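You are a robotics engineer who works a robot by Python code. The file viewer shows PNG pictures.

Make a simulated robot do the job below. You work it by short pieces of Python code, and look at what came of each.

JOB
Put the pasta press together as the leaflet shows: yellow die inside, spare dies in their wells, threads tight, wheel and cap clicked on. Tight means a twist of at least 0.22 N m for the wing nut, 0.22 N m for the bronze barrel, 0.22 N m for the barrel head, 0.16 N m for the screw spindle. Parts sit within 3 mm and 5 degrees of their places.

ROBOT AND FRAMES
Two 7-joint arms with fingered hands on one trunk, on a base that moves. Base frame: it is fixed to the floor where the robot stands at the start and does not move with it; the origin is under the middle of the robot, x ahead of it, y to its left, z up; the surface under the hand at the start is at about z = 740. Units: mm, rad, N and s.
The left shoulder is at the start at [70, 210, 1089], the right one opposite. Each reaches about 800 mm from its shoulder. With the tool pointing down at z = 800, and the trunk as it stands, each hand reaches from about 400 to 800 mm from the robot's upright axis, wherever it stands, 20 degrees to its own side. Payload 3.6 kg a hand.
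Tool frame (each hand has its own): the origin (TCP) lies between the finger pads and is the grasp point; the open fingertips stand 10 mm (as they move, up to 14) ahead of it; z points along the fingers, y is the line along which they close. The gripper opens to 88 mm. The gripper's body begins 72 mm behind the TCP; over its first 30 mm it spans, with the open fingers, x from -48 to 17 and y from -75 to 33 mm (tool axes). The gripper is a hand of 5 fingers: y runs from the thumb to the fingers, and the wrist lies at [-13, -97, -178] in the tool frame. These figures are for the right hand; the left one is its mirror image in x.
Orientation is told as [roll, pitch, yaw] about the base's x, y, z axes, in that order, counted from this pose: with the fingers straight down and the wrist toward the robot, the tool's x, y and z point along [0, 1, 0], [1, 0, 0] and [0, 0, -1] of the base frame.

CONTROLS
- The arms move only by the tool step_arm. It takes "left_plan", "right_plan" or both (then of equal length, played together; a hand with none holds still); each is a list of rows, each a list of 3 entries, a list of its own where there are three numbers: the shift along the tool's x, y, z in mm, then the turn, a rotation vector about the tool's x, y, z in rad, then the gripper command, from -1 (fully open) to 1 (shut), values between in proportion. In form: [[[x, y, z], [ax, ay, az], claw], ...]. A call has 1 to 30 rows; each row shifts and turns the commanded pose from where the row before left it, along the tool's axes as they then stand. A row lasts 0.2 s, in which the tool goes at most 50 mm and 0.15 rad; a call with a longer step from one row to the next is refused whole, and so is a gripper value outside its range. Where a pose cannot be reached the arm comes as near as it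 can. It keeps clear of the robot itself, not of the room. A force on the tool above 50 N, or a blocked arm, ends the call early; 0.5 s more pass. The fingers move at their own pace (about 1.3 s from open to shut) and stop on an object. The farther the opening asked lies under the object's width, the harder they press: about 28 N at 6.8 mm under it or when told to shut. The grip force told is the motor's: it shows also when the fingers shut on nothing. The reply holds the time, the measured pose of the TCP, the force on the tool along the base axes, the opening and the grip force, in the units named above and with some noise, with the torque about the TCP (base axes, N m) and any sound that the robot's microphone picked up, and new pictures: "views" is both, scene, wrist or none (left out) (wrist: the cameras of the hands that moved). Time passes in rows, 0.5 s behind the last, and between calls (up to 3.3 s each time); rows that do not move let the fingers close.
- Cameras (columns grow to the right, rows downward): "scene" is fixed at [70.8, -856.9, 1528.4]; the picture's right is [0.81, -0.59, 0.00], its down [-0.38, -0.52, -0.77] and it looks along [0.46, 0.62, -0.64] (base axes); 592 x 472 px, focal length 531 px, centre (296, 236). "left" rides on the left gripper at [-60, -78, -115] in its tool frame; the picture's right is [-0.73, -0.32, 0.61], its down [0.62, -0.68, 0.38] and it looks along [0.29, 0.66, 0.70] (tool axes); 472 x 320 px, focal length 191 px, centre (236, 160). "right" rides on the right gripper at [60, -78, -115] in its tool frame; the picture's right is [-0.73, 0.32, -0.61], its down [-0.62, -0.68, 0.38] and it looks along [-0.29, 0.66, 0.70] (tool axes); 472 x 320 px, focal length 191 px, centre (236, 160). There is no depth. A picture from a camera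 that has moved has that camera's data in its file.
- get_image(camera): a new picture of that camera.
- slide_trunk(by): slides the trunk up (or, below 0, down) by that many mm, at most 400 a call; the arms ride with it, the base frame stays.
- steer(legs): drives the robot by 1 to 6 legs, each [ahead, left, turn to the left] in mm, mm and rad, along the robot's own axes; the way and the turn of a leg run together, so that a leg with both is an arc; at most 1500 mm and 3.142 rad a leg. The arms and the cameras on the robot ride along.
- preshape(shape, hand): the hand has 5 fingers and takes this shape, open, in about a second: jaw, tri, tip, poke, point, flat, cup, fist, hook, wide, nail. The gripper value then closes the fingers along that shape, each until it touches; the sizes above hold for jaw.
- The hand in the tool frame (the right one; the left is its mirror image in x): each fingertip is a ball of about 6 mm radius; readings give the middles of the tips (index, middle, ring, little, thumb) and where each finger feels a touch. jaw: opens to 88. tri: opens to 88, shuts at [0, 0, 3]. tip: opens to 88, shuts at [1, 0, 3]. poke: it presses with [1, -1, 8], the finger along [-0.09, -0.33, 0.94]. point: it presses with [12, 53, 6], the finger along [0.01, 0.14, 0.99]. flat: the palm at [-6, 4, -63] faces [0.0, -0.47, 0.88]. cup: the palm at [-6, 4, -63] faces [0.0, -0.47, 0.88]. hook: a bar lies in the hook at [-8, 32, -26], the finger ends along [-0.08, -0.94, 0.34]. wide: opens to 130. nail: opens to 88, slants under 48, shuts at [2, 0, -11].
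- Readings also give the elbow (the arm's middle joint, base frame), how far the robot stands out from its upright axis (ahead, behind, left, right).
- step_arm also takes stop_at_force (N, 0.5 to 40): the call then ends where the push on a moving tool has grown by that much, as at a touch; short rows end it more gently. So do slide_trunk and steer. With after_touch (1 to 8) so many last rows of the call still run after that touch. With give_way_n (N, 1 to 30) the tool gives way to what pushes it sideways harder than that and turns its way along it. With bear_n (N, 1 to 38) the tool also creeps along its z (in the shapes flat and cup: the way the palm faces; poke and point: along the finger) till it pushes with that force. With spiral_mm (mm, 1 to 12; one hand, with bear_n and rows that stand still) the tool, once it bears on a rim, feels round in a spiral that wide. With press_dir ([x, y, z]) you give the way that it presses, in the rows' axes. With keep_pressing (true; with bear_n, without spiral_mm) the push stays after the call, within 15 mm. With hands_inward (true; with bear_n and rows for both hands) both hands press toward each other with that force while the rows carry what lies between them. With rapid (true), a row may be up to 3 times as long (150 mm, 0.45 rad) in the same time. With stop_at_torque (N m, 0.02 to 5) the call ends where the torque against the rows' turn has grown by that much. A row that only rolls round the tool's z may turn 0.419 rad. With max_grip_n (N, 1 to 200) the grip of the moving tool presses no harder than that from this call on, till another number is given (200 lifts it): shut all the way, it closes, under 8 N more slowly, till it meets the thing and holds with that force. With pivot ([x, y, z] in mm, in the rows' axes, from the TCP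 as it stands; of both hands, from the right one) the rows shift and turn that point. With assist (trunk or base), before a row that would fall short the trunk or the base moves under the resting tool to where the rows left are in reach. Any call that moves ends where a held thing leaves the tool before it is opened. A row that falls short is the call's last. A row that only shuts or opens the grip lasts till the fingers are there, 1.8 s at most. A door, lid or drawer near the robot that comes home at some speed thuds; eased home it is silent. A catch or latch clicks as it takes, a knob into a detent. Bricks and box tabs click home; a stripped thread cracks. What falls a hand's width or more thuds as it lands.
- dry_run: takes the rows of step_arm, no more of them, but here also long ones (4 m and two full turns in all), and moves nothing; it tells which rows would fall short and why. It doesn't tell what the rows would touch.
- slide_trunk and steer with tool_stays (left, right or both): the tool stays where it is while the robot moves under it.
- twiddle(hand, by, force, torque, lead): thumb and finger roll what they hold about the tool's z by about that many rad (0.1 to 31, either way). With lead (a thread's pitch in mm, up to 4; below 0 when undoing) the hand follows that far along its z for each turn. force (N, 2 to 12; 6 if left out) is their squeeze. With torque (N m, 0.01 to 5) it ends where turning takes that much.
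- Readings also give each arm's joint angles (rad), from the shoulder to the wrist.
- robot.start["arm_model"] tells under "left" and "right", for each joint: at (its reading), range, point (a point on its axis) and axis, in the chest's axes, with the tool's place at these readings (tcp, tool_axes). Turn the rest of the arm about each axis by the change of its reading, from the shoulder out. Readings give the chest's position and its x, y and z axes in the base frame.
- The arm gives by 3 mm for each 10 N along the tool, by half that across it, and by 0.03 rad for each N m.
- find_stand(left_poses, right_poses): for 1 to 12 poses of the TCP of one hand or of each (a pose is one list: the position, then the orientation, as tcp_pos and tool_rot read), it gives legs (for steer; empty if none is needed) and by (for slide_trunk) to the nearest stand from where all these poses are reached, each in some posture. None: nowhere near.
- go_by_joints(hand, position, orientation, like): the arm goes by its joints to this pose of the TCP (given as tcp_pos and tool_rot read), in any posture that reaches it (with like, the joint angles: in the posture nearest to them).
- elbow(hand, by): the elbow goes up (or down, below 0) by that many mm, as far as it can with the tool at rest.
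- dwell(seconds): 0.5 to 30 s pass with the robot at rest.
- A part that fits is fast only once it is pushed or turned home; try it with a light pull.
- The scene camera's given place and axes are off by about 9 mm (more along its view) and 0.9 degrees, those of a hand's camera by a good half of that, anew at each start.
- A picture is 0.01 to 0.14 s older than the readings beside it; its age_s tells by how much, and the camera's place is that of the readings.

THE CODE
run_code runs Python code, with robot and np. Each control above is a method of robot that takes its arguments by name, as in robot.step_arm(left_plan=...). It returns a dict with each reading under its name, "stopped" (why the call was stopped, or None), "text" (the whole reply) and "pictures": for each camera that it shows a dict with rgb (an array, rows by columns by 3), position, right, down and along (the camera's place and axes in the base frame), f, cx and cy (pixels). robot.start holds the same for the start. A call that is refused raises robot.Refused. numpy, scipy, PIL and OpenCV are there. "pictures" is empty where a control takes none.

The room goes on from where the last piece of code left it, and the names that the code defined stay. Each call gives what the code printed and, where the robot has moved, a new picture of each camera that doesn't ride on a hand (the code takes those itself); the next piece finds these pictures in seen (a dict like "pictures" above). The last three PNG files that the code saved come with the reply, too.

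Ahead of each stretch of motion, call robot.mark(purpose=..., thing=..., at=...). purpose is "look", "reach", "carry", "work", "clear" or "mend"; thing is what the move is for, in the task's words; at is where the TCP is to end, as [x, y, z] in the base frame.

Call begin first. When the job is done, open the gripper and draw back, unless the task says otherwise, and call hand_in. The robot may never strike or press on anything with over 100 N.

Request:
begin()

```text
The code runs in /workdir/runs/start0.
t: 0.0
left_tcp_pos: [499.3, 178.6, 1008.5]
left_tool_rot: [0.001, 0.003, 0.0]
left_wrist_force: [-0.2, 0.3, 0.4]
left_ft_torque: [-0.02, 0.0, 0.0]
left_gripper_width: 87.6
left_grasp_force: 0.1
left_shape: jaw
left_fingertips: [[-4.8, 48.7, 2.2], [9.1, 50.3, 2.9], [23.3, 50.5, -0.4], [36.6, 47.4, -16.2], [0.1, -50.3, 0.8]]
left_joint angles: [1.89, 0.965, -1.604, 2.117, 1.25, -1.412, 1.18]
left_elbow: [258.2, 444.3, 1150.4]
right_tcp_pos: [511.5, -249.4, 1029.1]
right_tool_rot: [0.0, 0.003, 0.0]
right_wrist_force: [0.8, 0.0, -0.4]
right_ft_torque: [0.03, -0.02, 0.01]
right_gripper_width: 87.8
right_grasp_force: 0.0
right_shape: jaw
right_fingertips: [[4.9, 47.9, 2.3], [-9.0, 50.4, 2.8], [-23.0, 50.5, 0.1], [-35.5, 47.6, -16.2], [0.4, -49.8, 1.0]]
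right_joint angles: [1.836, 1.117, -1.489, 2.032, 1.304, -1.412, 0.929]
right_elbow: [225.6, -471.0, 1132.4]
trunk travel left (down, up): [-625.0, 315.0]
robot x, y, heading: [3.2, -1.2, -0.005]
stands out: [575.0, 267.0, 508.0, 540.0]
chest position: [2.3, -1.9, 1089.1]
chest axes: [[1.0, 0.0, -0.0026], [0.0, 1.0, 0.0002], [0.0026, -0.0002, 1.0]]
at 0 s; pictures: scene
```

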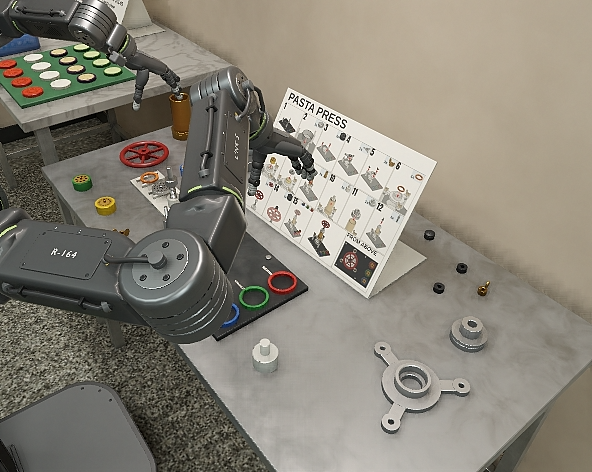

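```python
from PIL import Image
import json
print(robot.start.keys())
print(robot.start['arm_model'])
P={}
for c in ['scene','left','right']:
    r=robot.get_image(camera=c)
    p=r['pictures'][c]; P[c]=p
    print(c,{k:v for k,v in p.items() if k!='rgb'})
    im=Image.fromarray(p['rgb']); im.resize((im.width*3,im.height*3),Image.LANCZOS).save(f'{c}.png')
print(r['text'])
```

```text
dict_keys(['stopped', 'text', 't', 'left_tcp_pos', 'left_tool_rot', 'left_wrist_force', 'left_ft_torque', 'left_gripper_width', 'left_grasp_force', 'left_shape', 'left_fingertips', 'left_joint angles', 'left_elbow', 'right_tcp_pos', 'right_tool_rot', 'right_wrist_force', 'right_ft_torque', 'right_gripper_width', 'right_grasp_force', 'right_shape', 'right_fingertips', 'right_joint angles', 'right_elbow', 'trunk travel left (down, up)', 'robot x, y, heading', 'stands out', 'chest position', 'chest axes', 'pictures', 'arm_model'])
{'left': {'at': [1.88932, 0.96517, -1.60343, 2.11674, 1.25053, -1.41249, 1.18037], 'range': [[-1.15192, 2.96706], [-0.40143, 2.56563], [-2.56563, 2.56563], [0.03491, 2.51327], [-2.86234, 2.86234], [-1.41372, 1.41372], [-3.00197, 3.00197]], 'point': [[67.2, 142.6, 0.3], [67.2, 210.5, 0.3], [116.9, 286.2, 16.8], [255.9, 446.2, 62.0], [318.0, 372.9, 79.5], [396.2, 192.1, 99.7], [429.5, 192.1, 55.9]], 'axis': [[0.0, -1.0, 0.0002], [-0.3157, 0.0002, 0.9489], [-0.5402, -0.8221, -0.1796], [0.2901, 0.0184, -0.9568], [-0.3946, 0.9132, -0.1021], [-0.7362, -0.3807, -0.5596], [-0.6051, 0.0001, 0.7961]], 'slides': [False, False, False, False, False, False, False], 'tcp': [493.8, 179.5, -77.7], 'tool_axes': [[-0.0001, 1.0, -0.0002], [1.0, 0.0001, 0.0042], [0.0042, -0.0002, -1.0]]}, 'right': {'at': [1.83661, 1.11684, -1.48929, 2.03087, 1.30359, -1.41215, 0.92921], 'range': [[-1.15192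, 2.96706], [-0.40143, 2.56563], [-2.56563, 2.56563], [0.03491, 2.51327], [-2.86234, 2.86234], [-1.41372, 1.41372], [-3.00197, 3.00197]], 'point': [[67.2, -142.1, 0.4], [67.2, -210.1, 0.4], [106.1, -292.8, 11.1], [221.4, -473.0, 45.3], [296.1, -417.1, 74.0], [408.4, -260.5, 119.8], [441.6, -260.6, 76.0]], 'axis': [[0.0, -1.0, 0.0002], [0.2653, -0.0002, -0.9642], [0.4228, -0.8987, 0.1165], [-0.3349, -0.0355, 0.9416], [0.5668, 0.7907, 0.2314], [0.6376, -0.5988, 0.4846], [0.6047, -0.0006, -0.7964]], 'slides': [False, False, False, False, False, False, False], 'tcp': [505.9, -248.1, -57.7], 'tool_axes': [[0.0007, 1.0, -0.0002], [1.0, -0.0007, 0.0036], [0.0036, -0.0002, -1.0]]}}
scene {'position': array([  70.8, -856.9, 1528.4]), 'right': array([ 0.8051, -0.5931,  0.    ]), 'down': array([-0.3794, -0.515 , -0.7687]), 'along': array([ 0.4559,  0.6188, -0.6397]), 'f': 530.8, 'cx': 296.0, 'cy': 236.0, 'age_s': 0.054}
left {'position': array([ 420.7,  119.3, 1123.6]), 'right': array([-0.3235, -0.7266, -0.6063]), 'down': array([-0.6815,  0.6234, -0.3834]), 'along': array([ 0.6564,  0.2891, -0.6968]), 'f': 190.8, 'cx': 236.0, 'cy': 160.0, 'age_s': 0.026}
right {'position': array([ 434.4, -187.9, 1144. ]), 'right': array([ 0.3236, -0.7261,  0.6067]), 'down': array([-0.6817, -0.6236, -0.3827]), 'along': array([ 0.6561, -0.2897, -0.6968]), 'f': 190.8, 'cx': 236.0, 'cy': 160.0, 'age_s': 0.03}
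taken
at 0 s; pictures: scene.png, left.png, right.png
```

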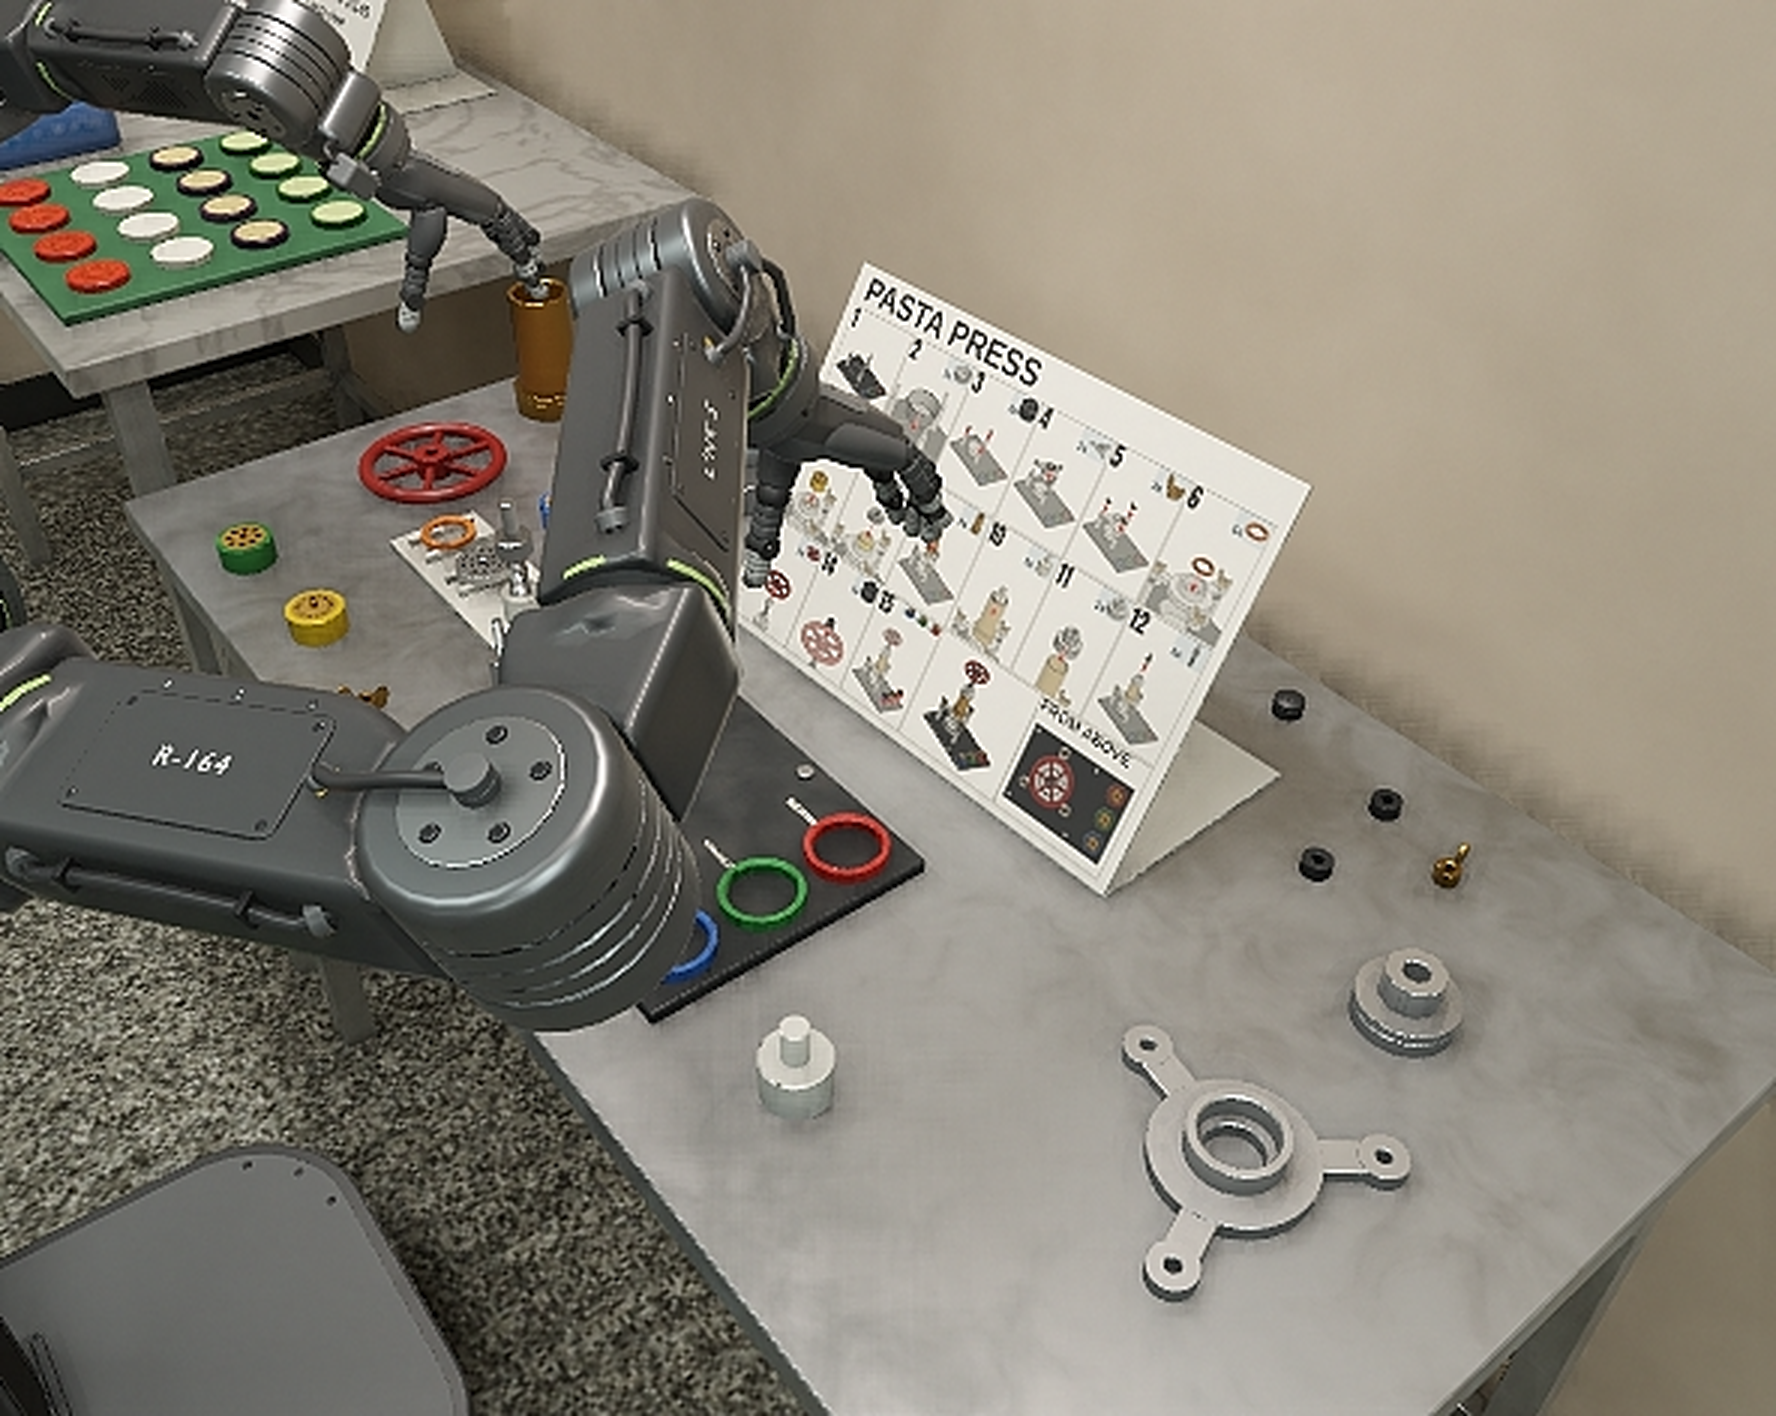

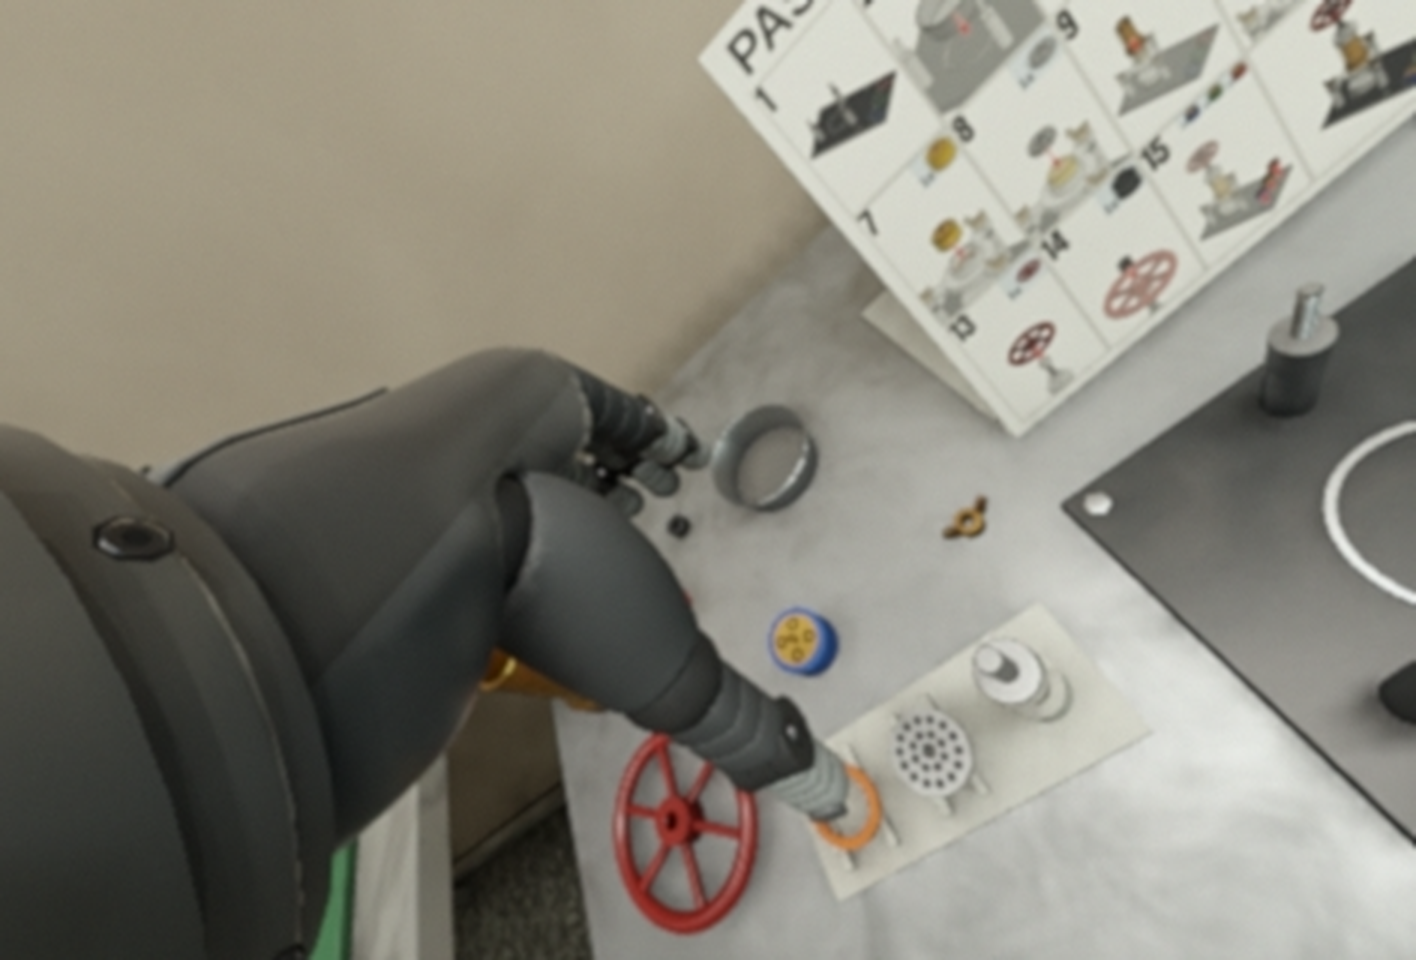

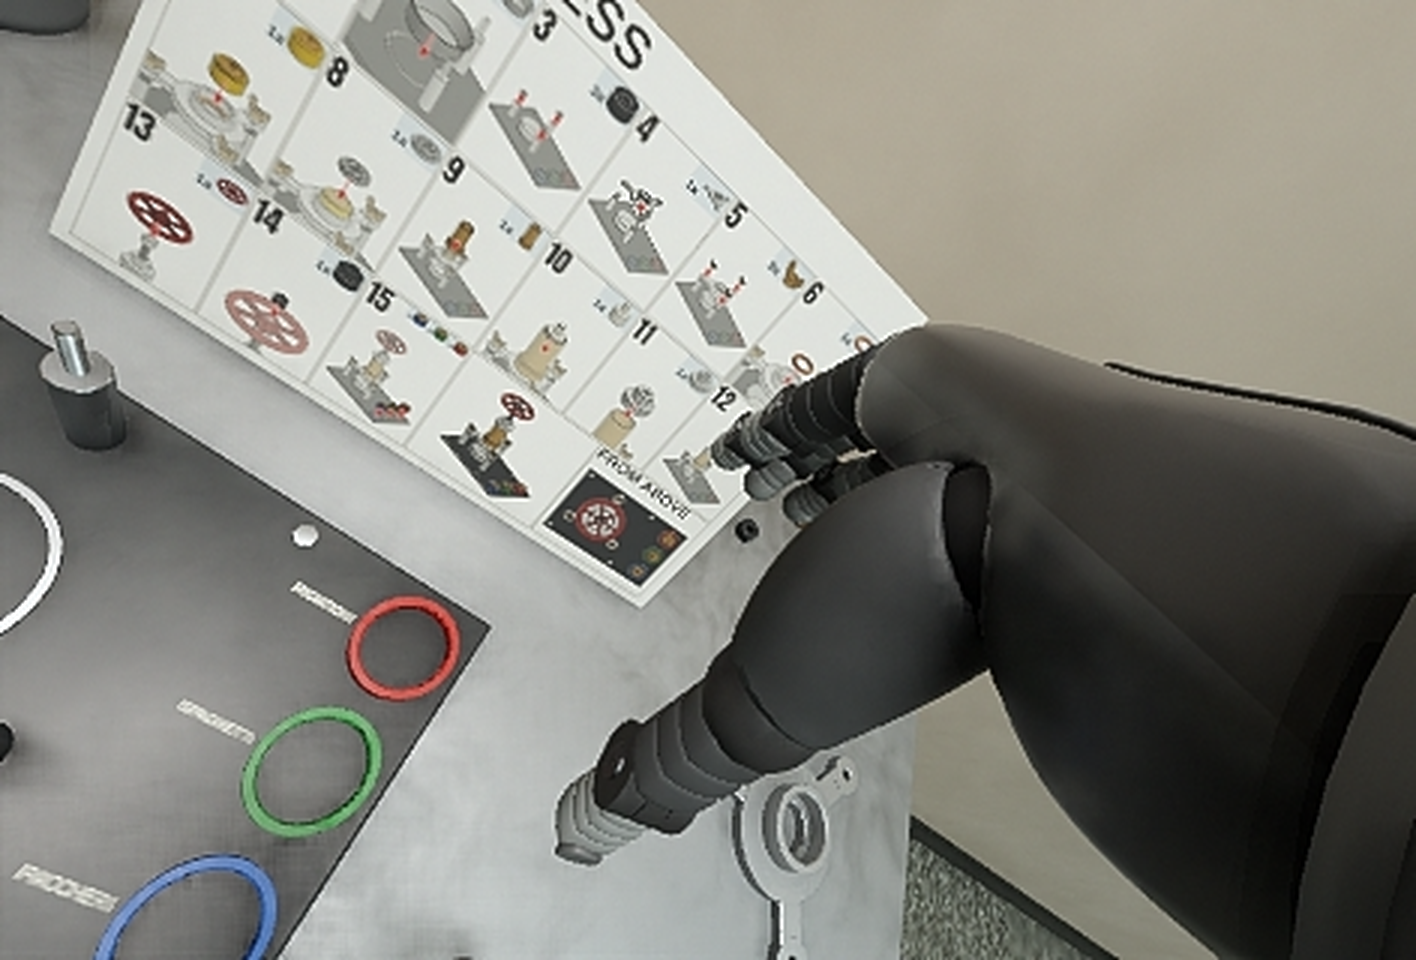

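```python
import cv2, pickle
from scipy.spatial.transform import Rotation as Rot
def avg_img(c,n=6):
    acc=[];pp=None
    for i in range(n):
        p=robot.get_image(camera=c)['pictures'][c]; acc.append(p['rgb'].astype(float)); pp=p
    pp=dict(pp); pp['rgb']=np.clip(np.mean(acc,0),0,255).astype(np.uint8); return pp
def ray(p,u,v):
    d=np.array(p['along'])+np.array(p['right'])*(u-p['cx'])/p['f']+np.array(p['down'])*(v-p['cy'])/p['f']
    return np.array(p['position'],float),d/np.linalg.norm(d)
def onz(p,u,v,z):
    o,d=ray(p,u,v); return o+d*(z-o[2])/d[2]
def proj(p,X):
    X=np.asarray(X,float)-np.array(p['position']); z=X@np.array(p['along'])
    return np.stack([p['cx']+p['f']*(X@np.array(p['right']))/z,p['cy']+p['f']*(X@np.array(p['down']))/z],-1)
def tri(obs):
    A=np.zeros((3,3));b=np.zeros(3)
    for p,u,v in obs:
        o,d=ray(p,u,v);M=np.eye(3)-np.outer(d,d);A+=M;b+=M@o
    X=np.linalg.solve(A,b)
    return X,[np.round(proj(p,X)-[u,v],1) for p,u,v in obs]
def crop(p,u0,v0,u1,v1,s=8,name='crop.png',grid=10):
    rgb=p['rgb'] if isinstance(p,dict) else p
    u0=max(0,int(u0));v0=max(0,int(v0));u1=min(rgb.shape[1],int(u1));v1=min(rgb.shape[0],int(v1))
    im=cv2.resize(rgb[v0:v1,u0:u1],None,fx=s,fy=s,interpolation=cv2.INTER_CUBIC)
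    if grid:
        for u in range((u0//grid+1)*grid,u1,grid):
            x=int((u-u0)*s); cv2.line(im,(x,0),(x,6),(255,0,0),1); cv2.putText(im,str(u),(x-12,18),0,0.38,(255,0,0),1)
        for v in range((v0//grid+1)*grid,v1,grid):
            y=int((v-v0)*s); cv2.line(im,(0,y),(6,y),(255,0,0),1); cv2.putText(im,str(v),(8,y+4),0,0.38,(255,0,0),1)
    if name: Image.fromarray(im).save(name)
    return im
def ortho(p,x0,x1,y0,y1,z,s=2,name='ortho.png',grid=50):
    # up = +x, left = +y
    H=int((x1-x0)*s);W=int((y1-y0)*s)
    xs=x1-(np.arange(H)+.5)/s; ys=y1-(np.arange(W)+.5)/s
    X,Y=np.meshgrid(xs,ys,indexing='ij')
    uv=proj(p,np.stack([X,Y,np.full_like(X,z)],-1)).astype(np.float32)-0.5
    im=cv2.remap(p['rgb'],uv[...,0],uv[...,1],cv2.INTER_CUBIC)
    if grid:
        for x in range(int(np.ceil(x0/grid))*grid,int(x1),grid):
            r_=int((x1-x)*s); cv2.putText(im,str(x),(2,r_+4),0,0.4,(255,0,0),1)
            for y in range(int(np.ceil(y0/grid))*grid,int(y1),grid):
                c_=int((y1-y)*s); cv2.drawMarker(im,(c_,r_),(0,255,255),0,7,1)
        for y in range(int(np.ceil(y0/grid))*grid,int(y1),grid):
            cv2.putText(im,str(y),(int((y1-y)*s)-12,12),0,0.4,(255,0,0),1)
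    if name: Image.fromarray(im).save(name)
    return im
S0=avg_img('scene');L0=avg_img('left');R0=avg_img('right')
def warpq(p,q,W,H):
    M=cv2.getPerspectiveTransform(np.float32(q),np.float32([[0,0],[W,0],[W,H],[0,H]]))
    return cv2.warpPerspective(p['rgb'],M,(W,H),flags=cv2.INTER_CUBIC)
Image.fromarray(warpq(S0,[[288,87],[437,162],[368,298],[232,197]],1500,1100)).save('a.png')
a=ortho(S0,200,950,-800,650,740,1.2,None); Image.fromarray(a).save('b.png')
a=ortho(L0,200,950,-100,650,740,1.2,None);b=ortho(R0,200,950,-700,50,740,1.2,None); Image.fromarray(np.hstack([a,b])).save('c.png')
```

```text
at 0 s; pictures: a.png, b.png, c.png
```

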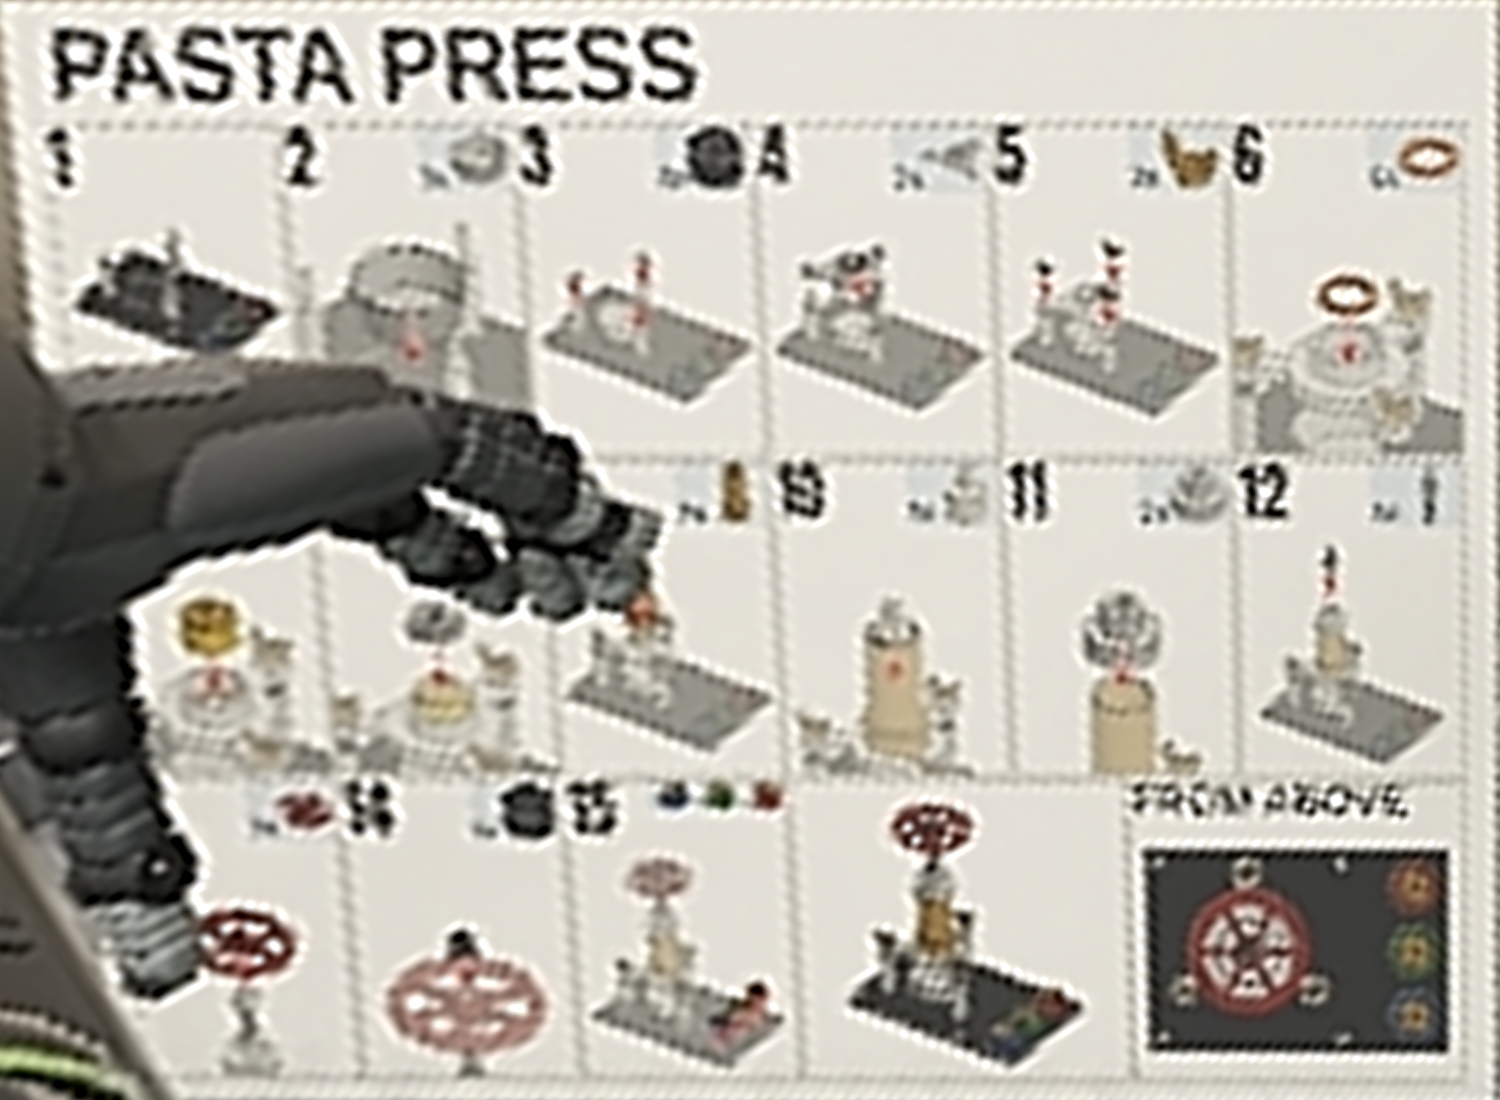

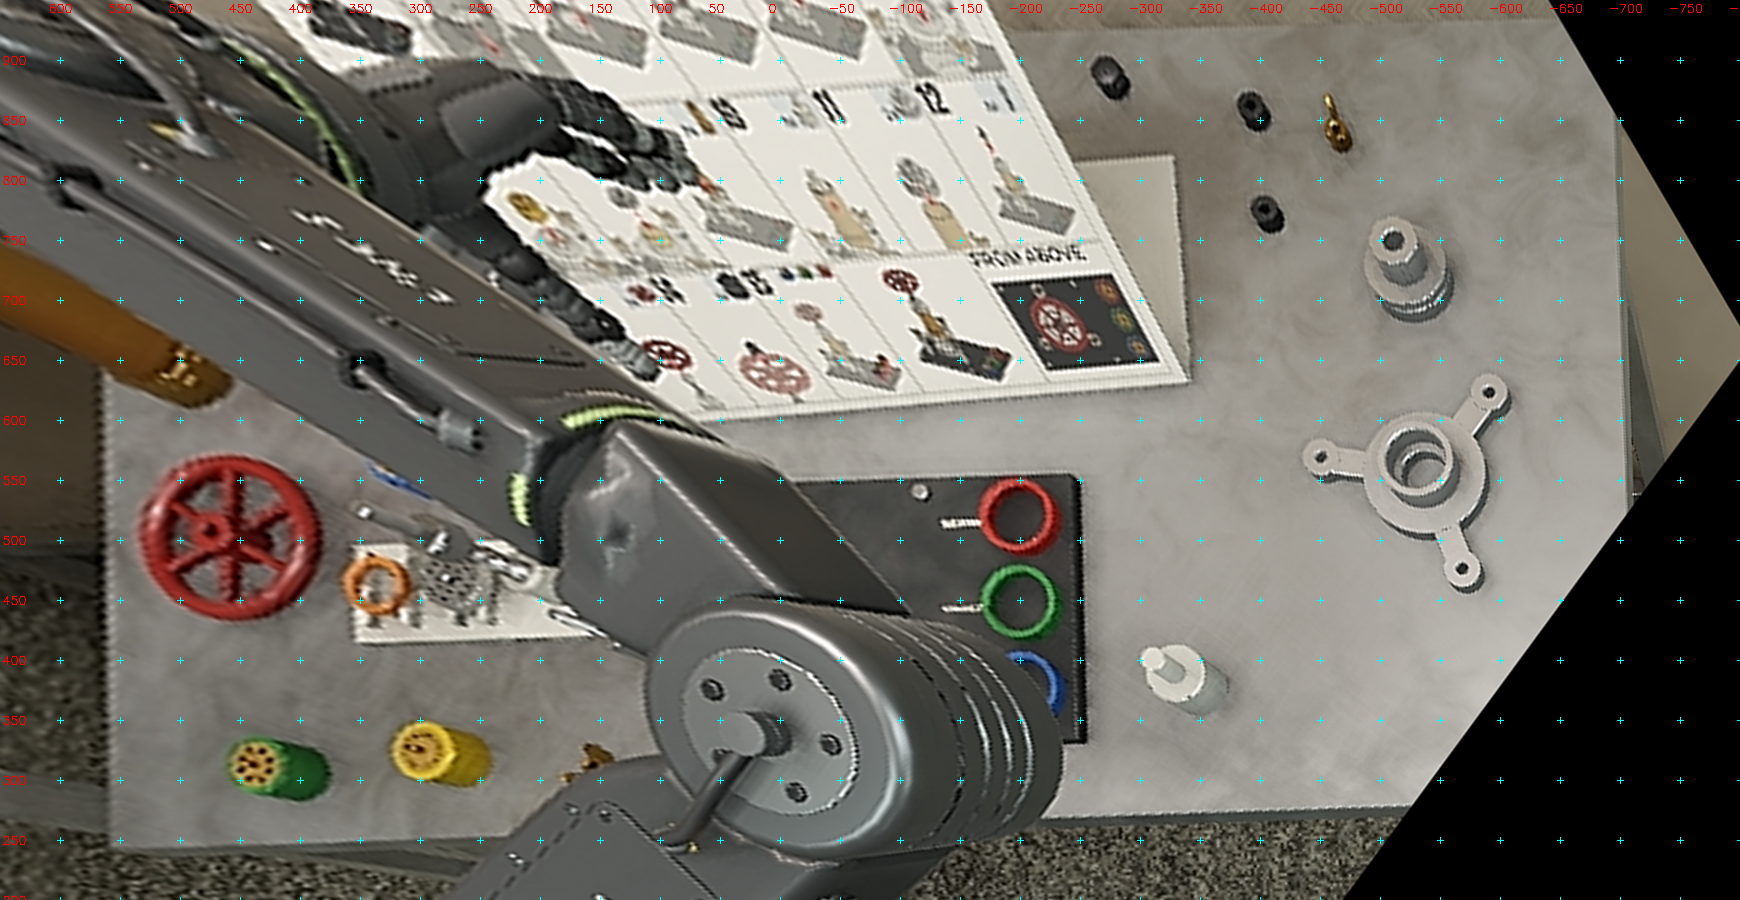

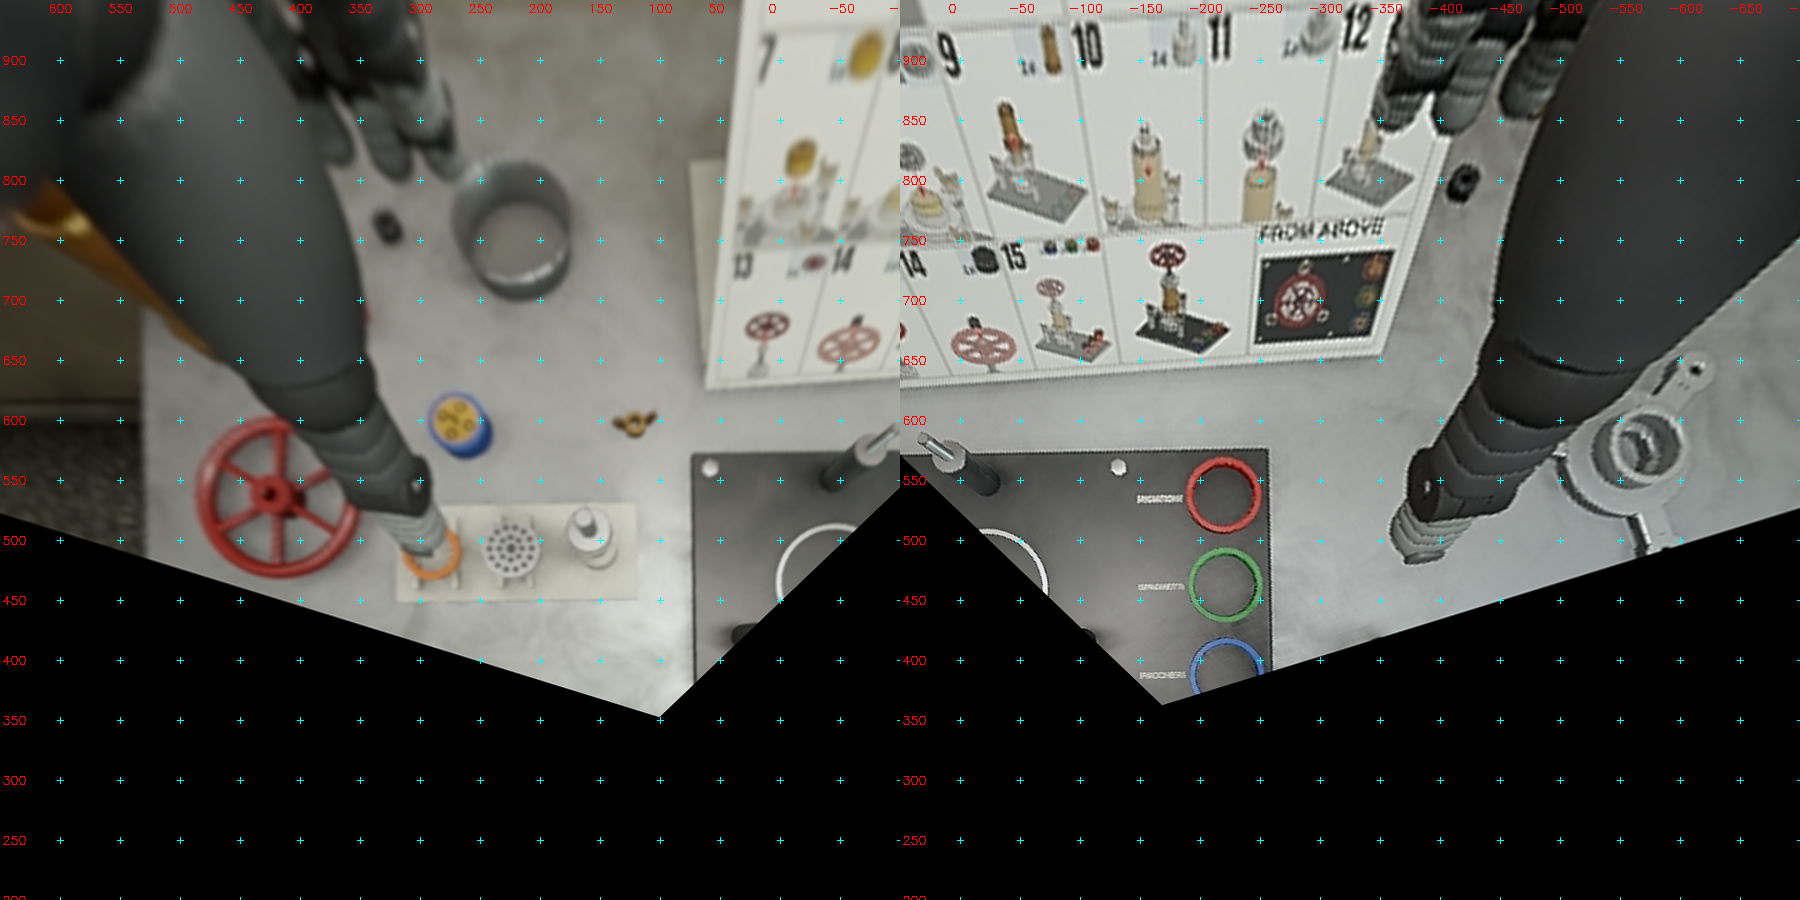

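```python
# leaflet plane: corners by triangulation
print(tri([(L0,1018/3,436/3),(R0,51/3,232/3)]))
print(tri([(S0,1104/3,893/3),(R0,641/3,605/3)]))
print(onz(L0,1018/3,436/3,741),onz(R0,51/3,232/3,741),onz(R0,641/3,605/3,741))
BL=onz(R0,51/3,232/3,741);BR=onz(R0,641/3,605/3,741)
ex=(BR-BL)/np.linalg.norm(BR-BL)
def leaf(p,tilt,u0,u1,v0,v1,s):
    n=np.cross([0,0,1],ex); n/=np.linalg.norm(n)
    if n[0]<0:n=-n
    ey=n*np.sin(tilt)+np.array([0,0,1])*np.cos(tilt)
    U,V=np.meshgrid(np.arange(u0,u1,1/s),np.arange(v1,v0,-1/s))
    X=BL+U[...,None]*ex+V[...,None]*ey
    uv=proj(p,X).astype(np.float32)-.5
    return cv2.remap(p['rgb'],uv[...,0],uv[...,1],cv2.INTER_CUBIC)
Image.fromarray(leaf(R0,0.52,-10,420,-10,310,4)).save('a.png')
Image.fromarray(leaf(L0,0.52,-10,420,-10,310,4)).save('b.png')
crop(S0,330,210,510,450,6,'c.png')
```

```text
(array([613.87542106,  64.22993846, 763.64886082]), [array([-0.1, -0.1]), array([-0.1,  0.1])])
(array([ 640.78372776, -342.78270516,  748.45501737]), [array([ 3.9, -3.2]), array([-3.1,  3.2])])
[625.73396466  60.76541769 741.        ] [624.85053953  79.3416531  741.        ] [ 656.56588594 -349.25851913  741.        ]
at 0 s; pictures: a.png, b.png, c.png
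```

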